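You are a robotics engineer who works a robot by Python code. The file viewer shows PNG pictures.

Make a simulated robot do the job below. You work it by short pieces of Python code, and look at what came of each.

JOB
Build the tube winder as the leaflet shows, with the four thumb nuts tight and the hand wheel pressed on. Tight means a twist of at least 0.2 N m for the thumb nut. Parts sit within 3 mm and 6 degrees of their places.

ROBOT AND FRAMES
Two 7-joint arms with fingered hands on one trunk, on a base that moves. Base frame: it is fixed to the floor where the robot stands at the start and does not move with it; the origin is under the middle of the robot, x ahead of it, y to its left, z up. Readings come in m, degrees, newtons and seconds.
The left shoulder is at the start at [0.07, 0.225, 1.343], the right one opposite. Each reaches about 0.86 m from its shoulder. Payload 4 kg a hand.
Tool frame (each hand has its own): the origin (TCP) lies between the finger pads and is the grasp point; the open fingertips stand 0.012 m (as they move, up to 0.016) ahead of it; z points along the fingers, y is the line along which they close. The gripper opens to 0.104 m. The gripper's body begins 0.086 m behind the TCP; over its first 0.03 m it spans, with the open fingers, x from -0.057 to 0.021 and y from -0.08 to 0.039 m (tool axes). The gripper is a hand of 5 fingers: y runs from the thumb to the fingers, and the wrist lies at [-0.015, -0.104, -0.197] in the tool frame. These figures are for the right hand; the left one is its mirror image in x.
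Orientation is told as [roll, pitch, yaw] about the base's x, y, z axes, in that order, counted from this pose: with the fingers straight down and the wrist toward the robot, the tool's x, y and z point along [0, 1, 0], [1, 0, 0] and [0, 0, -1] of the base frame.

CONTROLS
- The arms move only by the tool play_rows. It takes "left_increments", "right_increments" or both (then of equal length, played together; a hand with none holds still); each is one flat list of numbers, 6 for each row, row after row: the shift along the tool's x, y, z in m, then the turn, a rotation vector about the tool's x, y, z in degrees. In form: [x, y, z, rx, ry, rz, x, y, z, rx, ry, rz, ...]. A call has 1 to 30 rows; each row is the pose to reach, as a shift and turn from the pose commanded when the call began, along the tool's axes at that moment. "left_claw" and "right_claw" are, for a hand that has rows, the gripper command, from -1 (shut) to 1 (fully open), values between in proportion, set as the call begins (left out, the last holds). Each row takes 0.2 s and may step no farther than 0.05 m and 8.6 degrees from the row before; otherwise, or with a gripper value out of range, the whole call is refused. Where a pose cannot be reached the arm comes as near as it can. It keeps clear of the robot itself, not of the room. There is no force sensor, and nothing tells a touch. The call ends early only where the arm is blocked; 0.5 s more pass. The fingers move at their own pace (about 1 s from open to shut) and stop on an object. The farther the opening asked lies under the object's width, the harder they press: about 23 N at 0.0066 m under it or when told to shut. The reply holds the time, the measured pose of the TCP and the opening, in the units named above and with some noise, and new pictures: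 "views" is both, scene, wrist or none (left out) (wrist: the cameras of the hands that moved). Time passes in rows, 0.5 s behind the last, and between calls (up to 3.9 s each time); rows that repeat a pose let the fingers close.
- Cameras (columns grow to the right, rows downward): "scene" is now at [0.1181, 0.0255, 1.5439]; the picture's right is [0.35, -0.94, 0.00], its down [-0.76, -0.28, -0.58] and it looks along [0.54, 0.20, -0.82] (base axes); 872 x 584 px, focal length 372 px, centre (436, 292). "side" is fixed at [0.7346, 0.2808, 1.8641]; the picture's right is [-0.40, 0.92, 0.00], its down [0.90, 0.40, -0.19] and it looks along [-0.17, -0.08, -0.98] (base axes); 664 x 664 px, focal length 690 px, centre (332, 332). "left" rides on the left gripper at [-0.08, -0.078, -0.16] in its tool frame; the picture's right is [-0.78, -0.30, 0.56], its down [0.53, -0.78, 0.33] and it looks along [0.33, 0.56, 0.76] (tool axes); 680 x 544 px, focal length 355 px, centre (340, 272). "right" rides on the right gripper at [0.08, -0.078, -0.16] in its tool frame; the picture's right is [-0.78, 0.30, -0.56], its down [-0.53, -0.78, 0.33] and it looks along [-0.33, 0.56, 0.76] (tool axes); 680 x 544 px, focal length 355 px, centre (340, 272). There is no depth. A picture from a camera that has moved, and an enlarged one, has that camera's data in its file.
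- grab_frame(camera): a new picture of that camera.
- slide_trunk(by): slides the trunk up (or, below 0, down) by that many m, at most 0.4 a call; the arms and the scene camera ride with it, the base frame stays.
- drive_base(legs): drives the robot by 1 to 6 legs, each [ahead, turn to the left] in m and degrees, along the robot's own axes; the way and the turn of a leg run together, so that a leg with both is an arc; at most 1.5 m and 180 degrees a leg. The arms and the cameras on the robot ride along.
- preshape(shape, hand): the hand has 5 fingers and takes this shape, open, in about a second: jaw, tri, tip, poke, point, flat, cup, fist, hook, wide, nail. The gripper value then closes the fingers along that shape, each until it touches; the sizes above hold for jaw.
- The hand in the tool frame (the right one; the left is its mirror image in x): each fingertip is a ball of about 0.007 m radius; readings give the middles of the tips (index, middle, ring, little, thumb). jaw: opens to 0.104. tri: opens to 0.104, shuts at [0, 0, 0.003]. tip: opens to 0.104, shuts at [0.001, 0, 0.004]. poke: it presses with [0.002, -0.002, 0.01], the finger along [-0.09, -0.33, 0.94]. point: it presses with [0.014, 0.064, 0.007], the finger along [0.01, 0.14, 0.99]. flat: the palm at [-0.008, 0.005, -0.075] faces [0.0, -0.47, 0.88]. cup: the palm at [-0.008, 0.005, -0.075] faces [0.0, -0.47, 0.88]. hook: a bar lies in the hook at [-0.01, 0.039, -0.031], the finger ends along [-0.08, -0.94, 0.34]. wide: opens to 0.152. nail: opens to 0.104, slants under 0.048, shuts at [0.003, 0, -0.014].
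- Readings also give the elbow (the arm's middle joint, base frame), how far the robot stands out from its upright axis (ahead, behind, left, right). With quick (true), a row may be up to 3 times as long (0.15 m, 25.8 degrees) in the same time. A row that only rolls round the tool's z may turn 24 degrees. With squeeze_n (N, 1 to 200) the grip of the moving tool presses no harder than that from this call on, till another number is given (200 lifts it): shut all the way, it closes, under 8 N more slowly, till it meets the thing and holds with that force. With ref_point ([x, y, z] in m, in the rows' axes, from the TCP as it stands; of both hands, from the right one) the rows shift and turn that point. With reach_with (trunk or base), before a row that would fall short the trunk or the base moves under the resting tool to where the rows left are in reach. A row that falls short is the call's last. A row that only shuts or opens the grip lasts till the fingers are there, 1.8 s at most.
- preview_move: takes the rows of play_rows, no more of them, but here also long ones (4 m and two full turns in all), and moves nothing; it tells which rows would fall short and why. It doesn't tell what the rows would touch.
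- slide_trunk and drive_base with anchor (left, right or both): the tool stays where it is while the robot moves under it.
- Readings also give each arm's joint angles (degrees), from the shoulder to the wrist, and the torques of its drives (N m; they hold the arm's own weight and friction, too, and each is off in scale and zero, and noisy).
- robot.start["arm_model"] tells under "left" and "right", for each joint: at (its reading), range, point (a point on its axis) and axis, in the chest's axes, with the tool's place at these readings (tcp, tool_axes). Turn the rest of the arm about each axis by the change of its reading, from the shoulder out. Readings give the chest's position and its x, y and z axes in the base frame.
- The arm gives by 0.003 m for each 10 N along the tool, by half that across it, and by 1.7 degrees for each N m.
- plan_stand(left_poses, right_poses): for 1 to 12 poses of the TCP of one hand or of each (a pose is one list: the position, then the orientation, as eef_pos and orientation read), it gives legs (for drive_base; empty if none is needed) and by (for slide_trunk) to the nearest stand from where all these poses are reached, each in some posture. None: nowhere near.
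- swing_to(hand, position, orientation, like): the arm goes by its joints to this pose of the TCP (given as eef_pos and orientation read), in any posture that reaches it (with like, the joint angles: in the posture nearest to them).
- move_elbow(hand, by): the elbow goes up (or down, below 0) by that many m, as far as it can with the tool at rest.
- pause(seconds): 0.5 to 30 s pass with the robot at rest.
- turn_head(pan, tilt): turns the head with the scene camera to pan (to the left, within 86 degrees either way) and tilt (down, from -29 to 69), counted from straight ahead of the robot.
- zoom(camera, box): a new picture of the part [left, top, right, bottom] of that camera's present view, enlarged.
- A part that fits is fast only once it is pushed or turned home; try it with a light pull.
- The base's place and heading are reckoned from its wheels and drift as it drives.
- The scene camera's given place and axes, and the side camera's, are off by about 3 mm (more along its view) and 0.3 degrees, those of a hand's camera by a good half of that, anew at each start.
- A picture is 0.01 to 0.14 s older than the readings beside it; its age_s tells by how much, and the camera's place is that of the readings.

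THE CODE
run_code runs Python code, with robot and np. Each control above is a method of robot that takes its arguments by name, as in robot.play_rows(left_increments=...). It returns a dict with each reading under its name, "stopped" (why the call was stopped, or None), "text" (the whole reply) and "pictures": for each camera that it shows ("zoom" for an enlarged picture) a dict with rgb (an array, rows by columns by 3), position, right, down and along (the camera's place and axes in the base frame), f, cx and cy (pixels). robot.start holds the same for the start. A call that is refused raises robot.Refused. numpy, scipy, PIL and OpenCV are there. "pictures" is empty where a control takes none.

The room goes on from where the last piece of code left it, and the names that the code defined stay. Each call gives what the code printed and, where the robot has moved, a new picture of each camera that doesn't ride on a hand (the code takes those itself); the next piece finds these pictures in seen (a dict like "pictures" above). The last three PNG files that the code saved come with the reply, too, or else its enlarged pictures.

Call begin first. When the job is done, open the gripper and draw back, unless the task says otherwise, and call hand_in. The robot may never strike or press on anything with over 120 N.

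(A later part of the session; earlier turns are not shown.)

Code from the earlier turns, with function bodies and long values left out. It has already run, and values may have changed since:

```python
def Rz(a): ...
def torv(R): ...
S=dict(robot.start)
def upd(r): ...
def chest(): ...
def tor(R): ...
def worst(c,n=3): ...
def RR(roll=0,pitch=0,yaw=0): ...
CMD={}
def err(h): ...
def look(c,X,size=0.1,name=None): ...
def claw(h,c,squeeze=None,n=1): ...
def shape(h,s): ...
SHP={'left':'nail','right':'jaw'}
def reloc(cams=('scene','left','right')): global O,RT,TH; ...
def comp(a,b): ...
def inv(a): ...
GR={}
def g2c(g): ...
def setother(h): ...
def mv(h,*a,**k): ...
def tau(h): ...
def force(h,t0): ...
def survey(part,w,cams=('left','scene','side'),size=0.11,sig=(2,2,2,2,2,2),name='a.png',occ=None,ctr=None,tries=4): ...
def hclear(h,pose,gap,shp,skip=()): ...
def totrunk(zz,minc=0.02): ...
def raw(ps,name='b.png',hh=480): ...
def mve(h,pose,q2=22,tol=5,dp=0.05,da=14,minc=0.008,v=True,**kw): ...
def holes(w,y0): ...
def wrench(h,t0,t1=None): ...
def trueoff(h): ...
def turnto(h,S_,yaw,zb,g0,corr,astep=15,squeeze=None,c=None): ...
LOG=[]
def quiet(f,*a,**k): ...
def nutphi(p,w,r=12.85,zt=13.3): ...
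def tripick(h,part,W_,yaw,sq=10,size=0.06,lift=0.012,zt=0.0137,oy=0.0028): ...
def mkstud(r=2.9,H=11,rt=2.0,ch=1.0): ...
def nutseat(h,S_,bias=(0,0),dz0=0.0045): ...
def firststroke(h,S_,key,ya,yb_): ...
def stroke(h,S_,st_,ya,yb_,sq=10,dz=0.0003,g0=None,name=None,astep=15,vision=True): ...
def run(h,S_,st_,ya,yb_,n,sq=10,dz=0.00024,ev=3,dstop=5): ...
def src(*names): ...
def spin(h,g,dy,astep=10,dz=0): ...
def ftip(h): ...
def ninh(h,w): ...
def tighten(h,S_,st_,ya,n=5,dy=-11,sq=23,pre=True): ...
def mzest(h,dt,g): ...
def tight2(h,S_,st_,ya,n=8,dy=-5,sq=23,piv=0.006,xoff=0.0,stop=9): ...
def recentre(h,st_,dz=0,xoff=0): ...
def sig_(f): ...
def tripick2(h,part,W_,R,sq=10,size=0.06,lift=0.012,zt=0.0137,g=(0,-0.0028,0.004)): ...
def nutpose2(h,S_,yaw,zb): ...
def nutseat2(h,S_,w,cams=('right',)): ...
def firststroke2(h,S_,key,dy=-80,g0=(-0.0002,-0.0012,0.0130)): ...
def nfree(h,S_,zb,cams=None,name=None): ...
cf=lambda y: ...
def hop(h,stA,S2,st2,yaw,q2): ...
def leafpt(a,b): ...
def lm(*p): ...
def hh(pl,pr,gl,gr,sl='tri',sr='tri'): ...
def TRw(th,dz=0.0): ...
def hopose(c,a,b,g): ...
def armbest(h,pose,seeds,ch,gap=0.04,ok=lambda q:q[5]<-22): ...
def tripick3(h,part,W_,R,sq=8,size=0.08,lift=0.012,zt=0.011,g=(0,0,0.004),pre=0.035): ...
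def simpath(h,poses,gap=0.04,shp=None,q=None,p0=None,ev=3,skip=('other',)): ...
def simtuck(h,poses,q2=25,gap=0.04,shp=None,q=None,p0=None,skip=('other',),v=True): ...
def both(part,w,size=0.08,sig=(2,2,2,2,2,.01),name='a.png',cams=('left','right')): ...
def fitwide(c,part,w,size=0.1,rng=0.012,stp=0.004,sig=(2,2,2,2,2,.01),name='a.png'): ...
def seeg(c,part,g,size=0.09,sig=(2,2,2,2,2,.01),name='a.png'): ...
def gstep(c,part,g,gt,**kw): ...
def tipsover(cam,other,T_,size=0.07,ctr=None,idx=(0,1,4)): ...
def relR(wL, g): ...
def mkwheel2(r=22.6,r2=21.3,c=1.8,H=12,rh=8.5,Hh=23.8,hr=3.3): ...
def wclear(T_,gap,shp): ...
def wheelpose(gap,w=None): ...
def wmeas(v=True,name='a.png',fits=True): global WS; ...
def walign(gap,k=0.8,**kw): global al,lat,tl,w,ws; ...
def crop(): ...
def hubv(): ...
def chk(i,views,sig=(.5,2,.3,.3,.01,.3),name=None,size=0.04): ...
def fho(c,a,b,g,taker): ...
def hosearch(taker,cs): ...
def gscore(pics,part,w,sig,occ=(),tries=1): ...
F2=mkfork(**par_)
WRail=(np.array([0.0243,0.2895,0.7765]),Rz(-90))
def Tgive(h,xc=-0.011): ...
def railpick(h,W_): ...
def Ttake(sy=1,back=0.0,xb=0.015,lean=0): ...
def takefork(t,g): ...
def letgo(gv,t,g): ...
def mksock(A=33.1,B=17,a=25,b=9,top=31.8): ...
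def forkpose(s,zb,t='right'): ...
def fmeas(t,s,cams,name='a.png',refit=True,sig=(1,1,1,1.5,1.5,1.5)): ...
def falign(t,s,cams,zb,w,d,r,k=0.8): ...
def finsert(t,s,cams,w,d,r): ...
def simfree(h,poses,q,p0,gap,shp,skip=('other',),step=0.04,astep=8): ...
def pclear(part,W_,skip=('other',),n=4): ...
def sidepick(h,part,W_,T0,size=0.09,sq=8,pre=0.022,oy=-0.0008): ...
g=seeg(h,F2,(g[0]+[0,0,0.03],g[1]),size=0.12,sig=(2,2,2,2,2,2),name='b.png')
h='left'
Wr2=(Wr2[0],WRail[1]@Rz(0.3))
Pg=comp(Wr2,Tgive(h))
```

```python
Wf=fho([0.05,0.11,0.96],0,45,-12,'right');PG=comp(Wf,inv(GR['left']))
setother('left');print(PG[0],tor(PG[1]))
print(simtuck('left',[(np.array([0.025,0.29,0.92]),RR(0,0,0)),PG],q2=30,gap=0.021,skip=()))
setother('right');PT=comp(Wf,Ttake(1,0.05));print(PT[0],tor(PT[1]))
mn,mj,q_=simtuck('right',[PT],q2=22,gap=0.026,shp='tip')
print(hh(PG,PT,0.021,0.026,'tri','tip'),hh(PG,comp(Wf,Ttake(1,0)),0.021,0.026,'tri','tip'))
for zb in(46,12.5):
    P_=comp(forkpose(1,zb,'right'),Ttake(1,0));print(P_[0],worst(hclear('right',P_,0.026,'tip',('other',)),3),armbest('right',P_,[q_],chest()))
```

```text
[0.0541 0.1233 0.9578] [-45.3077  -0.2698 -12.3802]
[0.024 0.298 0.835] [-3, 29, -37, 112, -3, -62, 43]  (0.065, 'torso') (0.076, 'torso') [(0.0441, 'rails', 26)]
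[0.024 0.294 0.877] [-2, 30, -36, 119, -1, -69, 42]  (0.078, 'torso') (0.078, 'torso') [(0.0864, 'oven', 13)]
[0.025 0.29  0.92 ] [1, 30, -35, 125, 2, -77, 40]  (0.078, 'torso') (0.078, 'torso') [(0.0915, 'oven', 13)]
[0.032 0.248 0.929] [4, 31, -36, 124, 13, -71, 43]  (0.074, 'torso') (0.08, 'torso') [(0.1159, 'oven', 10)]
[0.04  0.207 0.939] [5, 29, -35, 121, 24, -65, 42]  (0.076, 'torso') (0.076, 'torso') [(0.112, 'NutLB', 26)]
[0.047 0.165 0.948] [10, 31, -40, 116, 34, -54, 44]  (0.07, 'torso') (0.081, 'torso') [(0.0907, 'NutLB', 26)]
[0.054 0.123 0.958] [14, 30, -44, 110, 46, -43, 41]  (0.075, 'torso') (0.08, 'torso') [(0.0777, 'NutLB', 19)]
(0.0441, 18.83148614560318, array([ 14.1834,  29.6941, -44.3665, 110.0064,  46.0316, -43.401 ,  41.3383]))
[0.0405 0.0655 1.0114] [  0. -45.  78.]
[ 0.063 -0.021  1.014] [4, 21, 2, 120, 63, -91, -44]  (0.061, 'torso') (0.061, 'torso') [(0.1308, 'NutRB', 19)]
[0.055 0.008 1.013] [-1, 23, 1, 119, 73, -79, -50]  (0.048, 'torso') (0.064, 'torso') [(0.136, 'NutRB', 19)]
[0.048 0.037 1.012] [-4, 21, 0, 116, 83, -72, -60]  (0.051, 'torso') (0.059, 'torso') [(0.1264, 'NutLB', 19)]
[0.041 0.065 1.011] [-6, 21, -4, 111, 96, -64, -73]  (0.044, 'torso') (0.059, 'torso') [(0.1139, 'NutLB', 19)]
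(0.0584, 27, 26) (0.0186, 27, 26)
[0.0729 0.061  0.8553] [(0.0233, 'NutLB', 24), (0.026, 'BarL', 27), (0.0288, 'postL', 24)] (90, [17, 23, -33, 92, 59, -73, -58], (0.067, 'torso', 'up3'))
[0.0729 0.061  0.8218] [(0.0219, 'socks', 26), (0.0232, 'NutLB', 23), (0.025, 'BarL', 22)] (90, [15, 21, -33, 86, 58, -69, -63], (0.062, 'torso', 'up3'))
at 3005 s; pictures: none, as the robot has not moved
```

```python
shape('right','tip');print(claw('right',g2c(0.026),n=3))
mv('left',d=[0,0,0.03],step=0.012,check=False,free=False,v=False)
mve('left',(np.array([0.025,0.29,0.92]),RR(0,0,0)),q2=30,tol=7)
mve('left',PG,q2=30,tol=7)
GR['left']=seeg('left',F2,GR['left'],size=0.09,sig=(1,1,1,2,2,2),name=None)
mve('right',PT,q2=22)
ww,g=fitwide('right',F2,comp(CMD['left'],GR['left']),size=0.1)
print((inv(Ttake(1,0.05))[0]*1000).round(1),inv(Ttake(1,0.05))[1][:,2])
```

```text
0.0272
left [0.0249 0.2899 0.9198] [-0. -0. -0.] q [ -3.  25. -30. 125.   0. -77.  34.] (0.066, 'torso', 'up3') [(0.0915, 'oven', 13), (0.129, 'rails', 33)] err [-0.8 -0.6 -1.8]
left [0.0541 0.1233 0.9577] [-45.3  -0.3 -12.4] q [  9.  24. -36. 110.  46. -49.  34.] (0.063, 'torso', 'up3') [(0.0776, 'NutLB', 19), (0.0824, 'postL', 19)] err [-0.3  0.1 -0.8]
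gfit [ 50.3 109.8 959.2] [   1.29  -46.45 -103.93] scores [0.7, 0.7, 0.7, 0.7, 0.7] final 0.7
left [-10.7  -1.2   7.9] [ 0.02   0.003 -1.   ] [-1.    -0.018 -0.02 ]
right [0.0404 0.0657 1.0115] [ -0. -45.  78.] q [ -6.  19.  -3. 111.  95. -67. -73.] (0.054, 'torso', 'up3') [(0.1136, 'NutLB', 19), (0.1178, 'postL', 19)] err [ 1.3  0.  -0.6]
gfit [ 52.6 113.2 958.4] [  -2.24  -45.99 -101.57] scores [0.71, 0.71, 0.7, 0.7] final 0.7
[0.7, 0.67, 0.64, 0.64, 0.63] right [-2.4 -2.4 71.9] [-0.038  0.999  0.019]
[ 0.  -4.2 68.5] [0. 1. 0.]
at 3020 s; pictures: scene, side, a.png
```

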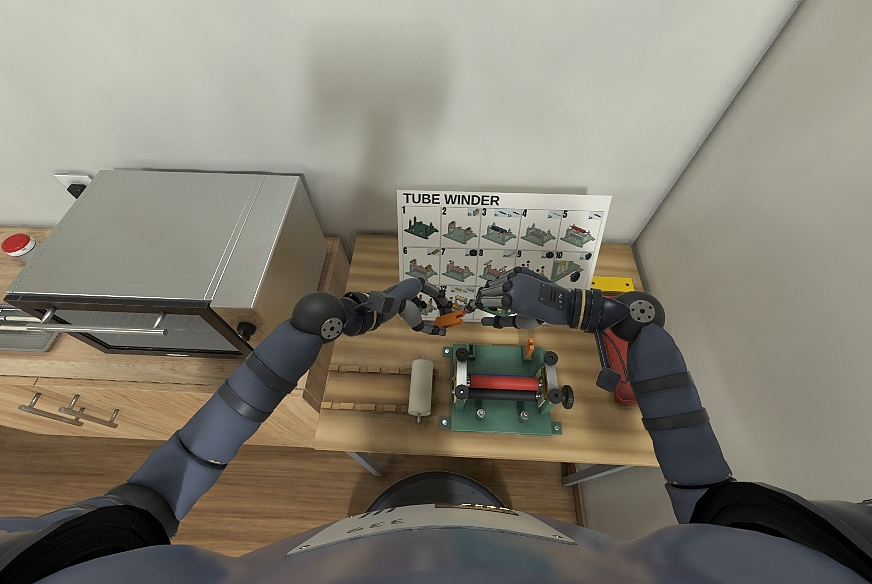

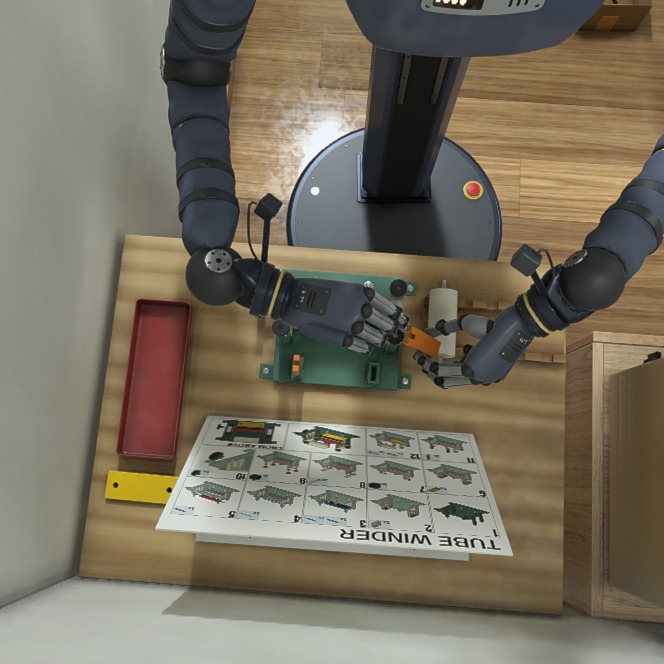

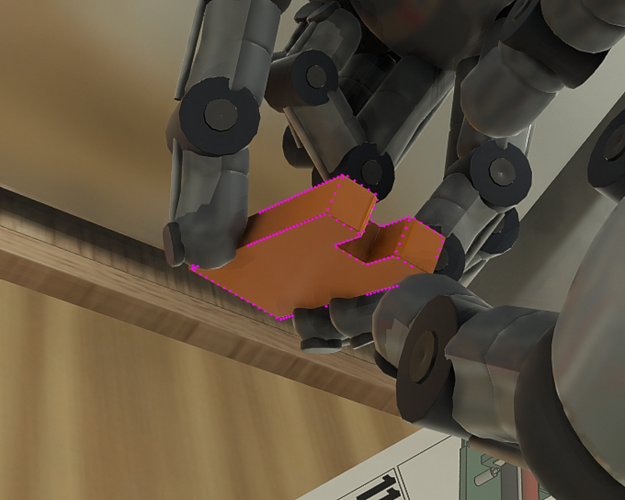

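```python
g=takefork('right',g)
print(claw('right',-1,squeeze=9,n=5),ftip('right'))
g=seeg('right',F2,g,size=0.09,sig=(1,1,1,2,2,2))
```

```text
gfit [ 53.4 114.3 959.2] [  -2.11  -46.23 -101.  ] scores [0.77, 0.77, 0.77, 0.76, 0.76] final 0.76
right [-1.1 -5.5 43.3] [0.013 1.    0.008] [-0.004  0.008 -1.   ]
gfit [ 52.5 113.  958.9] [  -2.17  -46.3  -100.81] scores [0.76, 0.76, 0.76, 0.76, 0.76] final 0.74
right [ 1.3 -4.3 26.4] [-0.  1.  0.] [-0.005  0.    -1.   ]
gfit [ 52.4 114.6 958.6] [  -2.21  -46.33 -101.05] scores [0.73, 0.73, 0.73, 0.73, 0.73] final 0.72
right [-0.4 -4.7 18.2] [ 0.004  1.    -0.001] [ 0.004 -0.001 -1.   ]
0.0 [[2.8, 8.3, 4.7], [-8.7, -3.5, -56.4], [0.7, -10.3, 2.8]]
gfit [ 52.3 114.8 958.4] [  -0.96  -46.84 -100.95] scores [0.69, 0.69, 0.69, 0.69, 0.69] final 0.68
right [-0.1 -4.8 18.9] [0.028 1.    0.008] [ 0.003  0.008 -1.   ]
at 3026 s; pictures: scene, side, a.png
```

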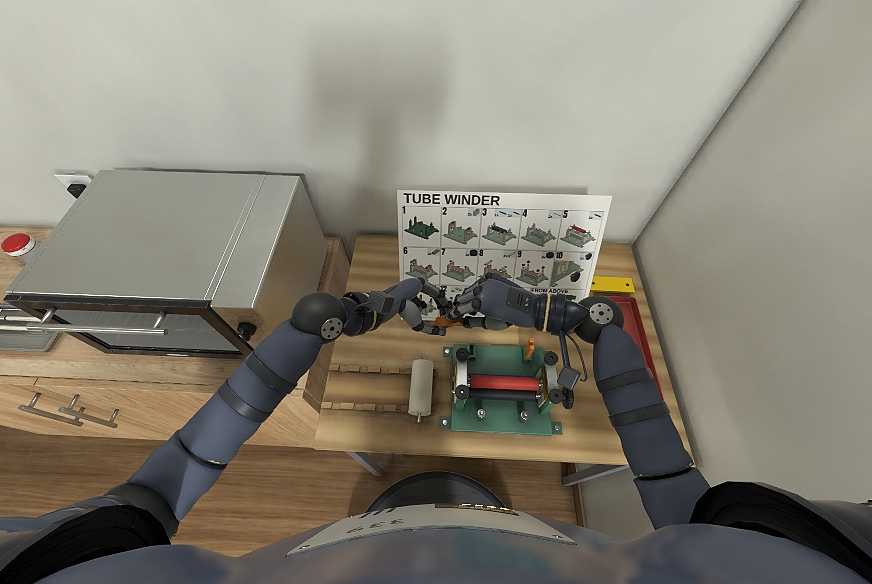

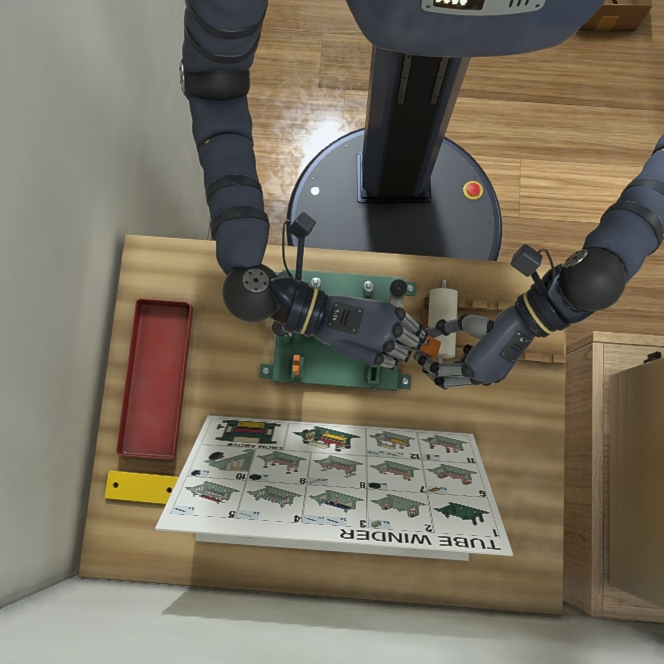

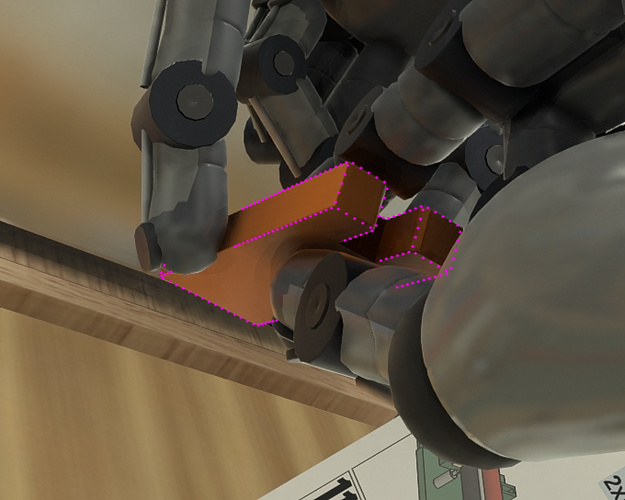

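```python
upd(robot.pause(seconds=0.6));print(S['right_finger_gap'],ftip('right'),S['right_fingertips'])
c0=comp(CMD['right'],g)[0]
raw([look('left',c0,0.08),look('scene',c0,0.09),look('side',c0,0.09)],'a.png',500)
```

```text
0.0009 [[2.8, 8.3, 4.7], [-8.8, -2.4, -59.3], [1.1, -9.3, 3.5]] [[0.0028, 0.0083, 0.0047], [-0.0088, -0.0024, -0.0593], [-0.0251, -0.0041, -0.0643], [-0.0372, -0.0062, -0.0701], [0.0011, -0.0093, 0.0035]]
at 3026 s; pictures: scene, side, a.png
```

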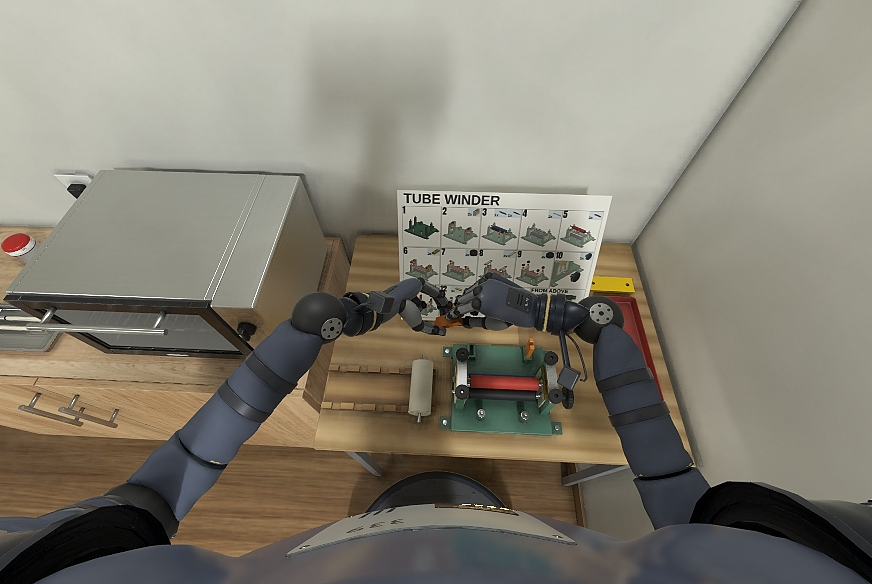

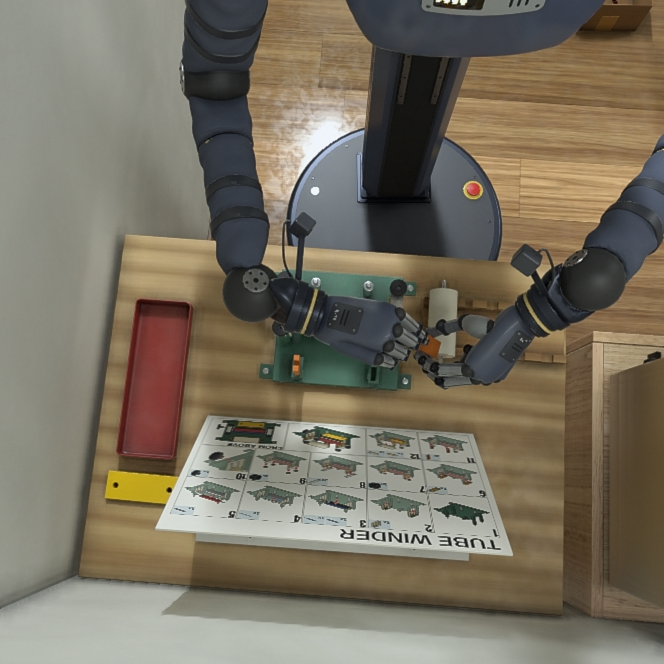

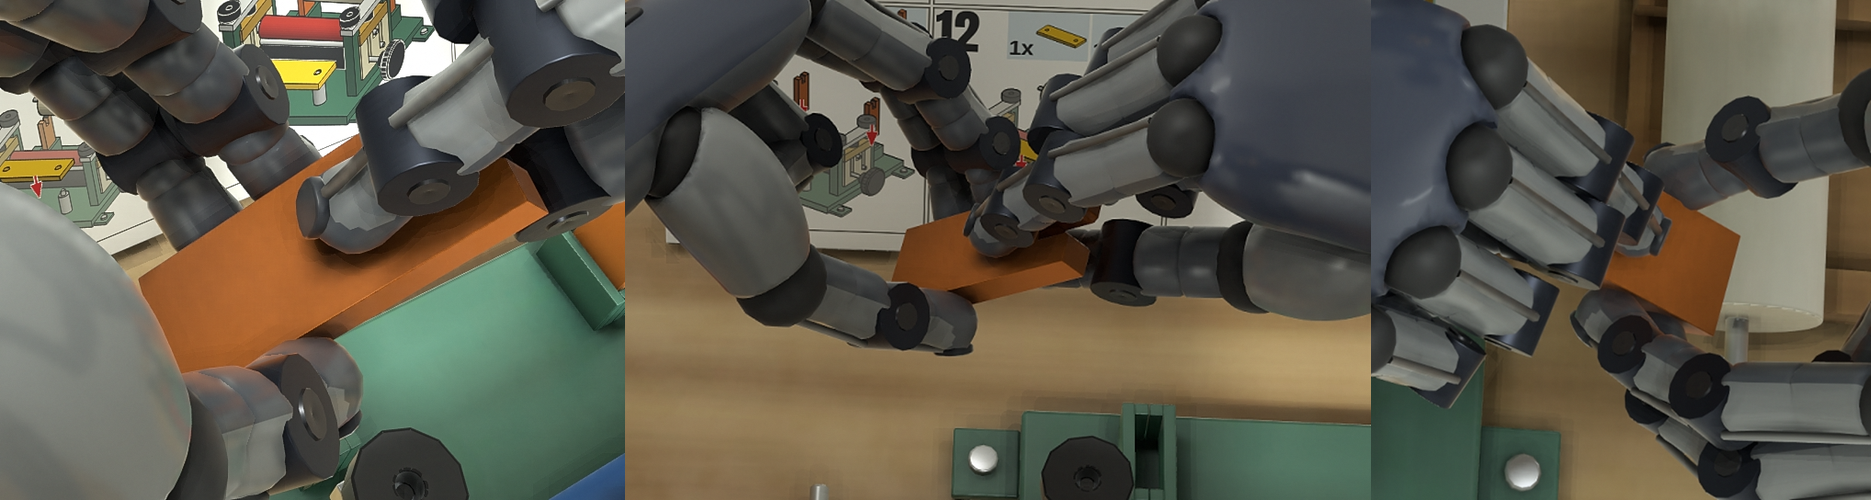

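```python
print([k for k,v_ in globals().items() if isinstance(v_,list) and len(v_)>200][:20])
gl0=seeg('left',F2,GR['left'],size=0.09,sig=(1,1,1,2,2,2),name=None);gr0=seeg('right',F2,g,size=0.09,sig=(1,1,1,2,2,2),name=None)
t0=tau('right');t0l=tau('left');dz_=-CMD['right'][1][:,2]*0.0025
mv('right',d=list(dz_),free=False,check=False,v=False,step=0.001)
print('F',np.round(force('right',t0),1),np.round(force('left',t0l),1),err('right')[0],err('left')[0],dz_.round(4))
gl1=seeg('left',F2,gl0,size=0.09,sig=(1,1,1,2,2,2),name=None);gr1=seeg('right',F2,gr0,size=0.09,sig=(1,1,1,2,2,2),name=None)
mv('right',d=list(-dz_),free=False,check=False,v=False,step=0.001)
print(S['right_finger_gap'],ftip('right'))
```

```text
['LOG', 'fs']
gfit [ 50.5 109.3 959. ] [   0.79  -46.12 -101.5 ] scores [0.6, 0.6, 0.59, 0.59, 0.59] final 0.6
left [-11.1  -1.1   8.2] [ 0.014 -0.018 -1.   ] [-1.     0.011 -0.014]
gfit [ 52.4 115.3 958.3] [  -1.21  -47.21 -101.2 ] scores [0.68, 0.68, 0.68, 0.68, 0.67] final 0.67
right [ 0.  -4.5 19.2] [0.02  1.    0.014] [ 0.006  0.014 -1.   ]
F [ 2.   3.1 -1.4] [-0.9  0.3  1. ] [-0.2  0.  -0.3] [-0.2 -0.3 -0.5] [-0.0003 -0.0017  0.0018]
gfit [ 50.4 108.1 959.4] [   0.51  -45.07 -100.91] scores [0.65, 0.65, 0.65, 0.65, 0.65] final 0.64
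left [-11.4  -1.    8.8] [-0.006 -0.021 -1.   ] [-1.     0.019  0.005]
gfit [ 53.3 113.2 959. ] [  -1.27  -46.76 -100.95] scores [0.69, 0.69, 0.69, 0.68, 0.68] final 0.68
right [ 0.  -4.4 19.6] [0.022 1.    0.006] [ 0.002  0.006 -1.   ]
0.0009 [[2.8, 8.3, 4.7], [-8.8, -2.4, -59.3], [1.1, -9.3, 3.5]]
at 3028 s; pictures: scene, side, 10520_zoom.png, 10524_zoom.png, 10527_zoom.png
```

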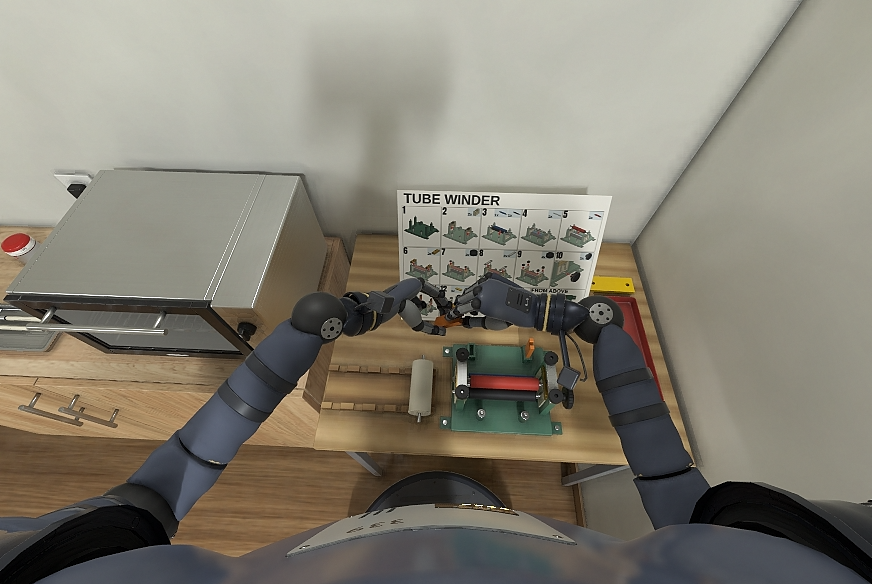

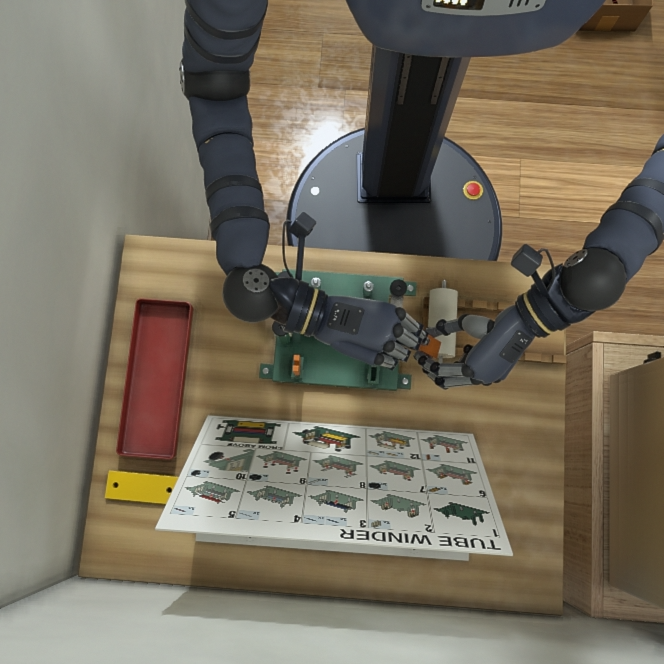

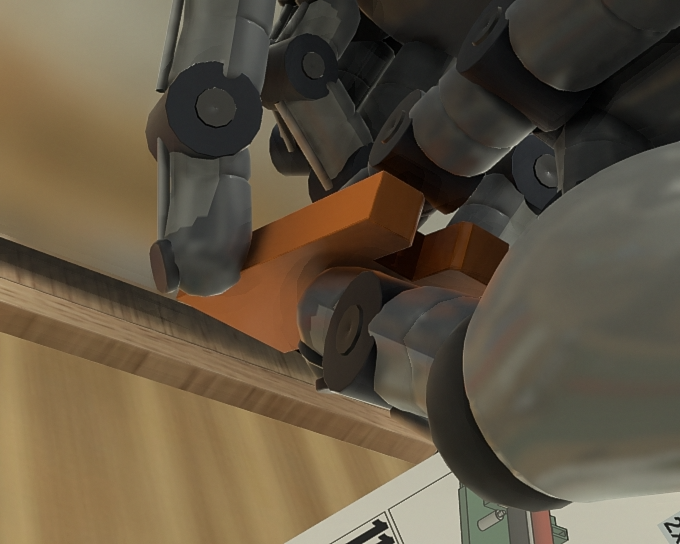

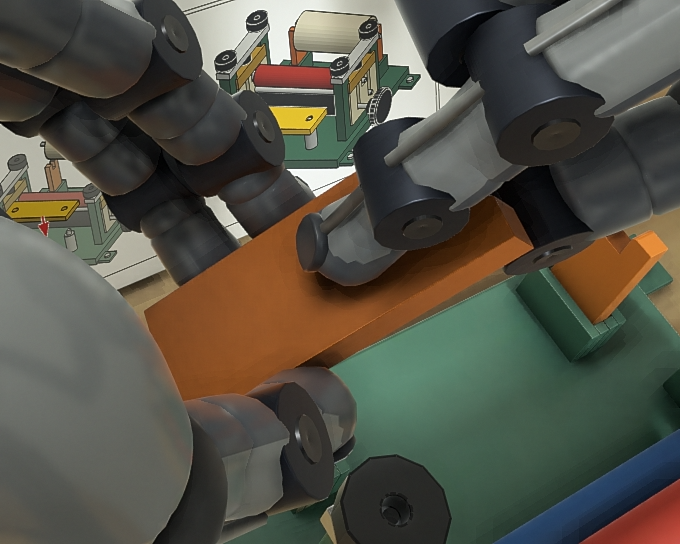

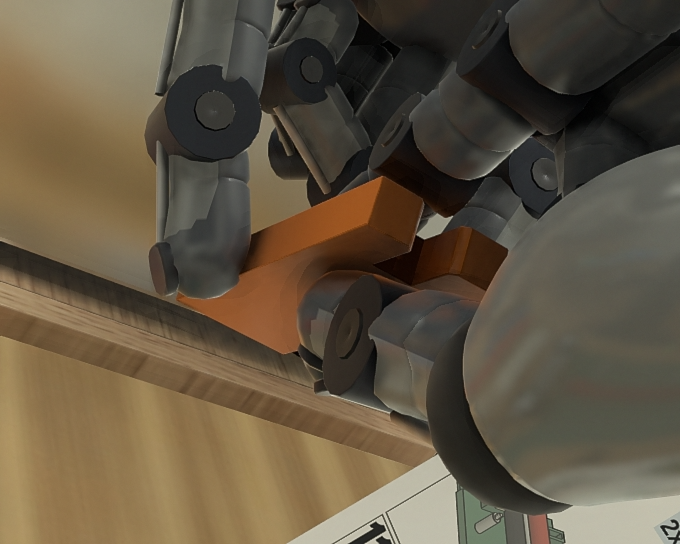

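```python
print(type(LOG[-1]),str(LOG[-1])[:300])
g=seeg('right',F2,gr1,size=0.09,sig=(1,1,1,2,2,2),name=None)
letgo('left','right',g);print(S['right_finger_gap'],ftip('right'))
```

```text
<class 'dict'> {'stopped': None, 'text': 'time: 0.0\nleft_eef_pos: [0.3996, 0.4047, 1.0551]\nleft_orientation: [0.0, 0.1, -0.1]\nleft_finger_gap: 0.1037\nleft_shape: jaw\nleft_fingertips: [[-0.0062, 0.0575, 0.0028], [0.0111, 0.0584, 0.0044], [0.0283, 0.0596, 0.0004], [0.0431, 0.0576, -0.0193], [0.0003, -0.0591, 0.
gfit [ 52.4 115.6 959.1] [  -1.22  -47.66 -101.07] scores [0.71, 0.71, 0.71, 0.71, 0.71] final 0.7
right [-0.2 -4.4 19.7] [0.022 0.999 0.023] [ 0.004  0.023 -1.   ]
gfit [ 51.9 116.1 959. ] [ -2.55 -47.88 -98.96] scores [0.71, 0.7, 0.7, 0.7, 0.7] final 0.68
right [ 0.2 -4.3 20.2] [0.026 0.999 0.028] [-0.02   0.028 -0.999]
gfit [ 52.  116.2 959. ] [ -2.04 -47.94 -98.97] scores [0.67, 0.67, 0.67, 0.67, 0.67] final 0.66
right [ 0.2 -4.3 20.1] [0.035 0.999 0.029] [-0.02   0.029 -0.999]
0.0008 [[2.8, 8.3, 4.7], [-8.8, -2.4, -59.3], [1.1, -9.3, 3.5]]
at 3032 s; pictures: scene, side, a.png
```

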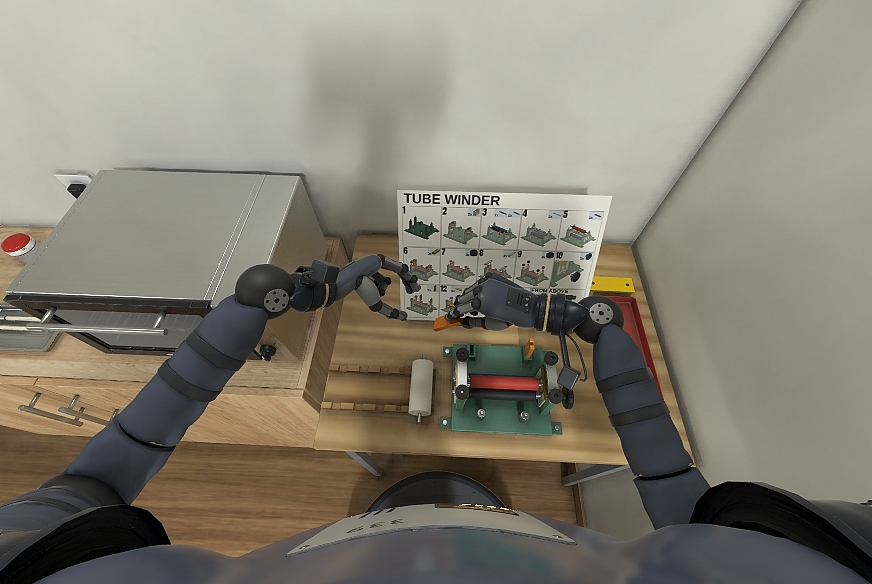

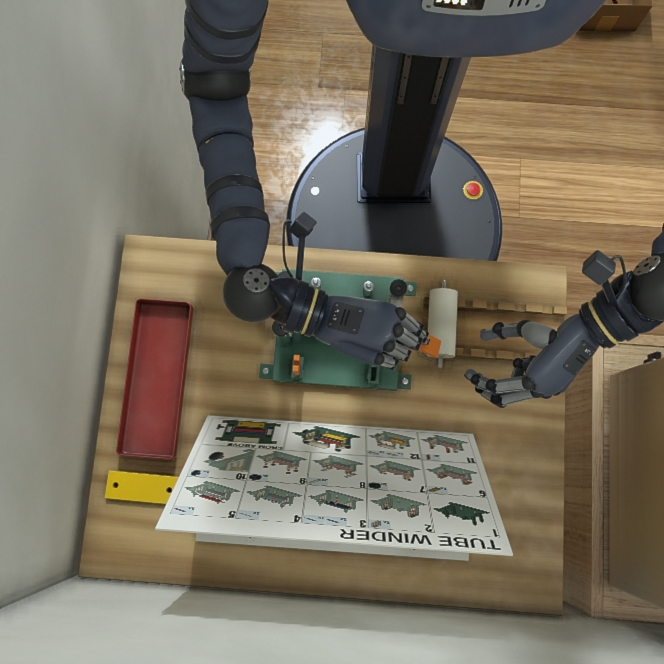

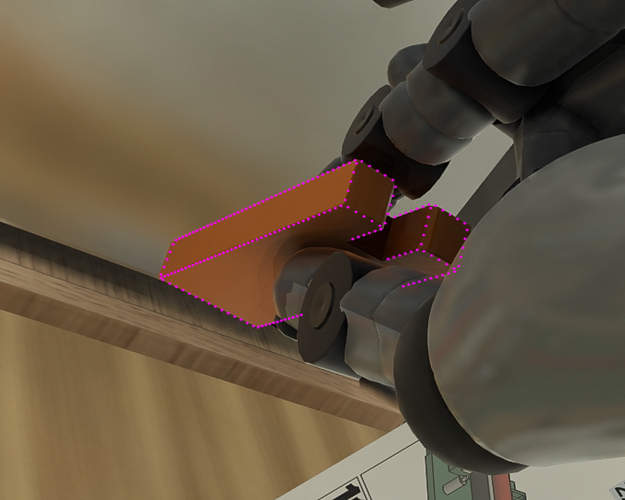

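```python
t='right';s=1
Pa=comp(forkpose(s,130,t),inv(GR[t]));Pb=comp(forkpose(s,46,t),inv(GR[t]))
Pa=(Pa[0]+[0.008,-0.01,0],Pa[1])
setother(t);print(simtuck(t,[Pa,Pb],q2=22,gap=0.01,skip=(),v=False))
mve(t,Pa,q2=22);GR[t]=seeg(t,F2,GR[t],size=0.09,sig=(1,1,1,2,2,2),name=None)
Pb=comp(forkpose(s,46,t),inv(GR[t]));mve(t,Pb,q2=22,dp=0.035,step=0.015)
cams=('left','scene');w,d,r=fmeas(t,s,cams,sig=(2,2,2,2,2,2))
```

```text
(0.0237, 31.23390789618999, array([ 13.9399,  22.5224, -29.8947,  93.4396,  58.0561, -71.6315, -58.8163]))
right [0.0808 0.0507 0.9409] [-1.1 -1.7 88.3] q [ 18.  25. -27. 104.  61. -82. -50.] (0.075, 'torso', 'up3') [(0.0686, 'NutLB', 26), (0.0732, 'postL', 26)] err [-0.1  0.8 -1.4]
gfit [ 81.   48.6 919.7] [-164.52  -89.35   73.06] scores [0.66, 0.66, 0.66, 0.66, 0.66] final 0.64
right [ 0.6 -4.5 20.2] [0.003 0.999 0.039] [-0.023  0.039 -0.999]
right [0.073  0.0605 0.8572] [-1.3 -2.2 90.1] q [ 14.  22. -30.  93.  59. -73. -61.] (0.065, 'torso', 'up3') [(0.0236, 'NutLB', 24), (0.0261, 'BarL', 27)] err [-1.3 -1.2  0.4]
foot [-3.57 -1.34 50.41] rot [ 1.2 -0.2  2. ] sock [-0.07  0.08  0.67] inh [ 2.2 -6.6 16. ] [-1.3 -1.2  0.4]
at 3041 s; pictures: scene, side, a.png
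```

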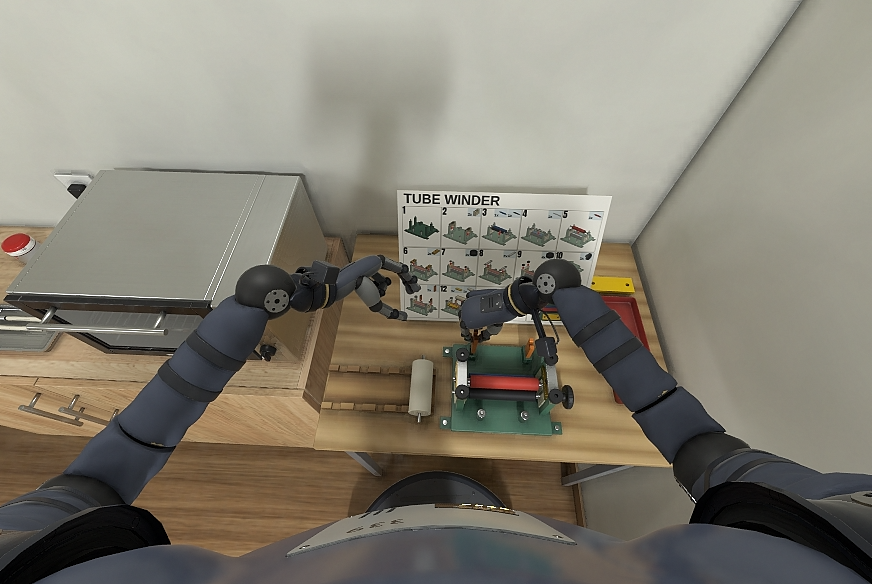

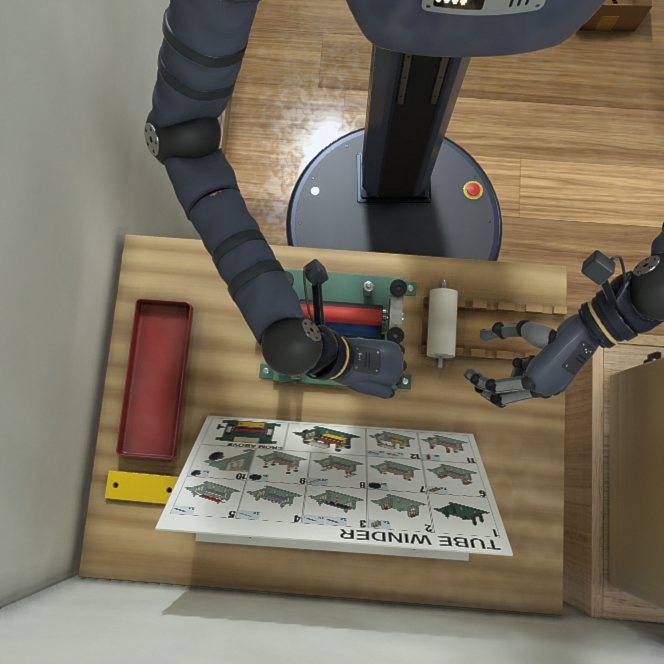

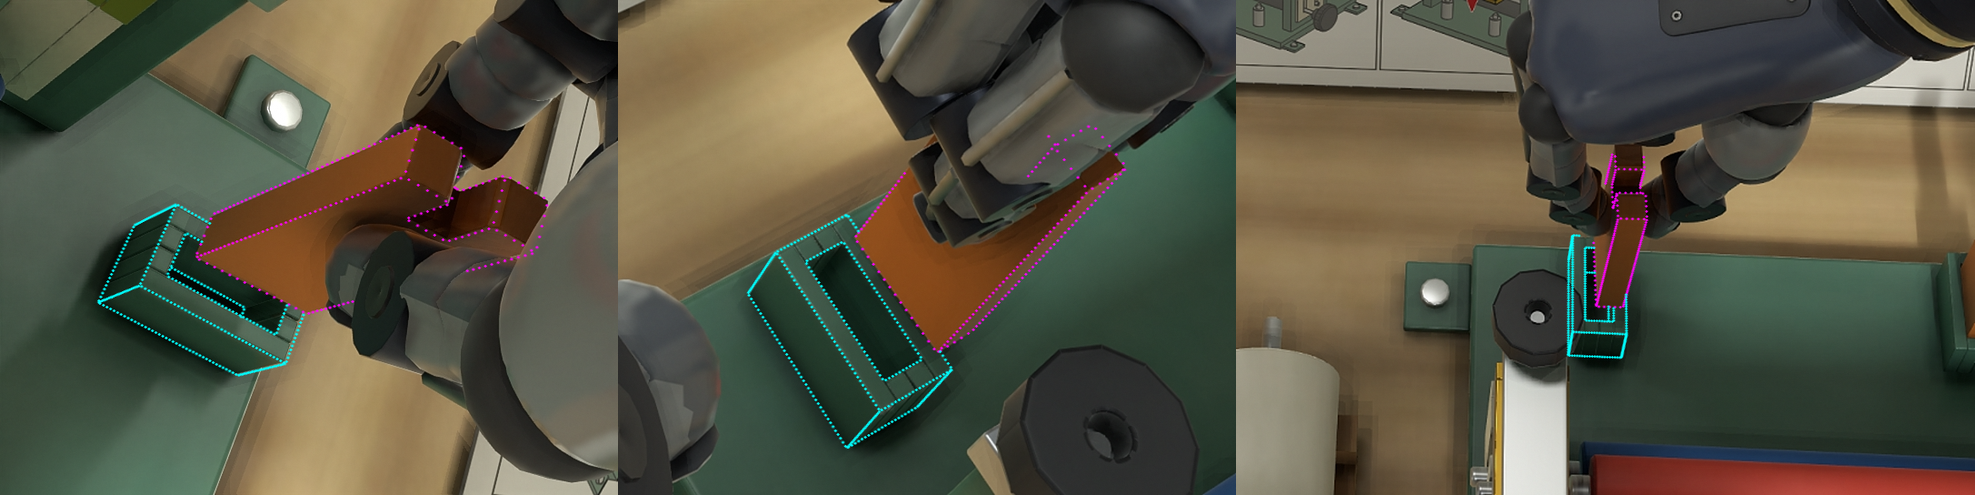

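```python
w,d,r=falign(t,s,cams,41,w,d,r)
w,d,r=falign(t,s,cams,37,w,d,r)
w,d,r=falign(t,s,cams,34.5,w,d,r)
g_=seeg(t,F2,GR[t],size=0.09,sig=(3,3,3,2,2,2),name=None)
```

```text
foot [-0.46  0.48 40.22] rot [ 0.4 -0.1  0.5] sock [-0.07  0.07  0.66] inh [ 2.2 -6.6 16. ] [ 0.1 -1.   0.8]
foot [-0.35  0.29 37.45] rot [ 0.4 -0.1  0.4] sock [-0.06  0.08  0.61] inh [ 2.2 -6.6 16.1] [-1.2 -0.4 -0.2]
foot [-0.09 -0.28 34.29] rot [ 0.4 -0.1  0.4] sock [-0.04  0.04  0.53] inh [ 2.2 -6.6 16. ] [-1.4 -0.6  0.4]
gfit [ 74.6  58.1 821.8] [-130.33  -89.58   40.57] scores [0.7, 0.7, 0.7, 0.7, 0.7] final 0.69
right [ 0.5 -4.9 19.8] [0.028 0.999 0.029] [-0.025  0.03  -0.999]
at 3043 s; pictures: scene, side, a.png
```

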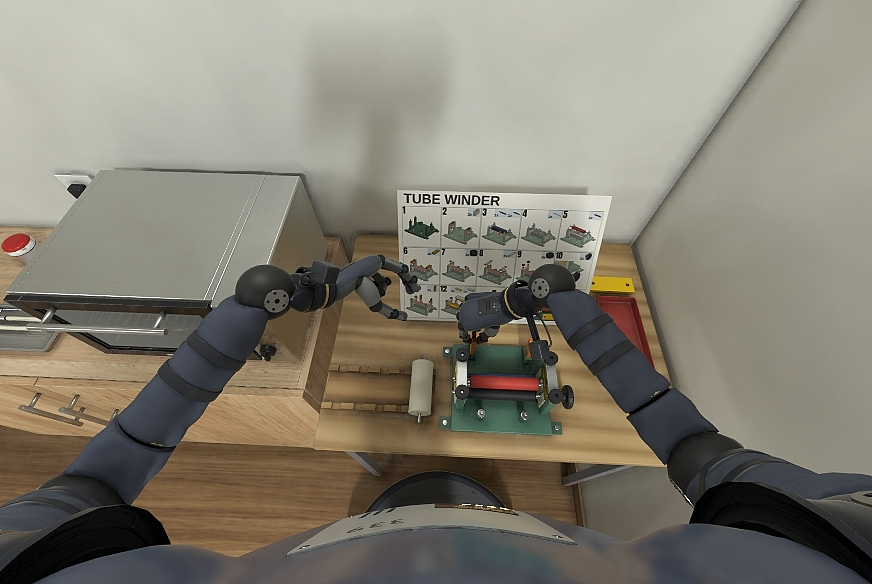

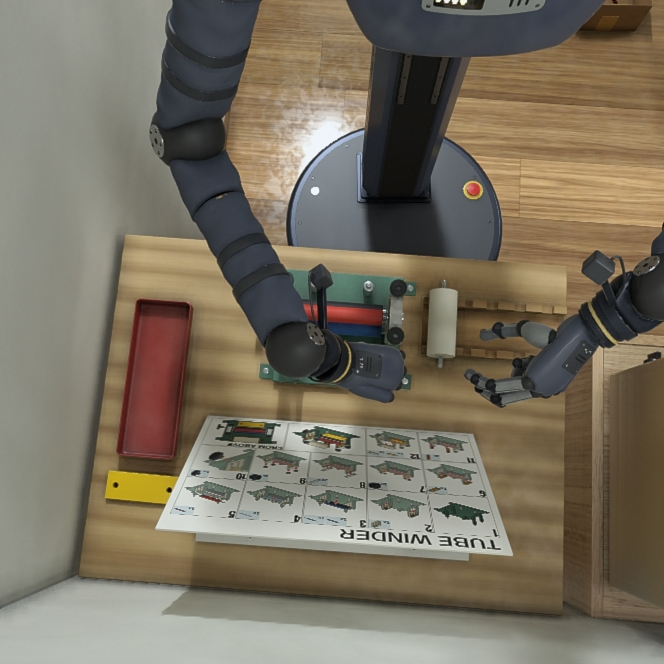

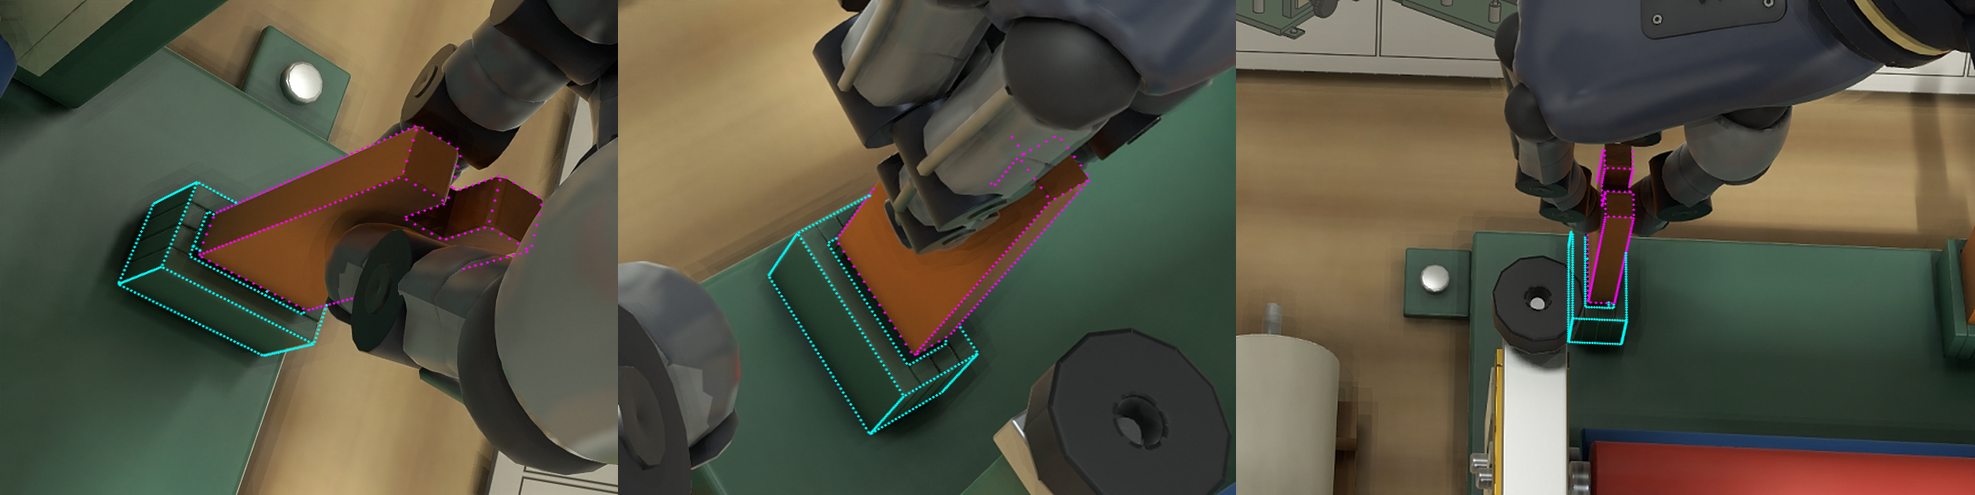

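```python
w,d,r=finsert(t,s,cams,w,d,r)
```

```text
foot [ 0.13 -0.11 33.18] rot [ 0.4 -0.2  0.3] sock [-0.01  0.04  0.56] inh [ 2.1 -6.6 16. ] [-0.6 -0.8  0.9]
     F [-0.2 -0.1  0.3]
foot [-0.01  0.07 31.92] rot [ 0.5 -0.2 -0.3] sock [-0.02  0.03  0.52] inh [ 2.4 -6.6 16.1] [-1.7 -1.   0.9]
     F [-0.6 -0.3  0.1]
foot [-0.04  0.47 30.61] rot [ 0.8 -0.2 -0.9] sock [-0.01  0.04  0.49] inh [ 2.5 -6.4 16.2] [-1.1 -0.7  0.4]
     F [-1.2 -0.4 -0.1]
foot [ 0.18  0.26 29.85] rot [ 0.4 -0.2 -1.3] sock [0. 0. 0.] inh [ 2.5 -6.6 16.2] [1.2 0.9 1.6]
     F [-1.1 -0.4 -0. ]
foot [-0.21  0.34 28.14] rot [ 0.4 -0.  -1.3] sock [0. 0. 0.] inh [ 2.6 -6.6 16.2] [-0.7  0.1  0.9]
     F [ 0.5  0.4 -0.9]
foot [-0.19  0.04 24.71] rot [ 0.3 -0.1 -0.9] sock [0. 0. 0.] inh [ 2.6 -6.7 16.2] [-1.6  1.   0.5]
     F [-0.   0.4  0.2]
foot [-0.23  0.03 20.37] rot [ 0.2 -0.1 -1. ] sock [0. 0. 0.] inh [ 2.6 -6.7 16.2] [-0.7  0.2 -0.6]
     F [ 0.1 -0.2  0. ]
foot [-0.09 -0.05 16.97] rot [ 0.1 -0.1 -1.1] sock [0. 0. 0.] inh [ 2.6 -6.7 16.4] [-0.9  0.6  0.4]
     F [ 0.2 -0.2 -0. ]
foot [ 0.14 -0.2  13.77] rot [-0.3  0.  -0.2] sock [0. 0. 0.] inh [ 2.3 -6.7 16.2] [-0.6  0.4 -0.3]
     F [-0.  -0.3 -0.1]
foot [ 0.11 -0.34 12.82] rot [-0.5  0.1  0.3] sock [0. 0. 0.] inh [ 2.3 -6.8 15.9] [-0.8  0.3  1.1]
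     F [-1.3 -0.7 -0.3]
foot [ 0.15 -0.35 12.69] rot [-0.   0.2  0.1] sock [0. 0. 0.] inh [ 2.3 -6.7 15.7] [-0.7 -0.2  2.2]
     F [-1.3 -1.4  2.4]
foot [ 0.1  -0.3  12.71] rot [-0.2  0.2  0.1] sock [0. 0. 0.] inh [ 2.4 -6.9 15.2] [ 0.1 -0.8  2.7]
     F [-1.4 -1.4  5.1]
at 3049 s; pictures: scene, side, a.png
```

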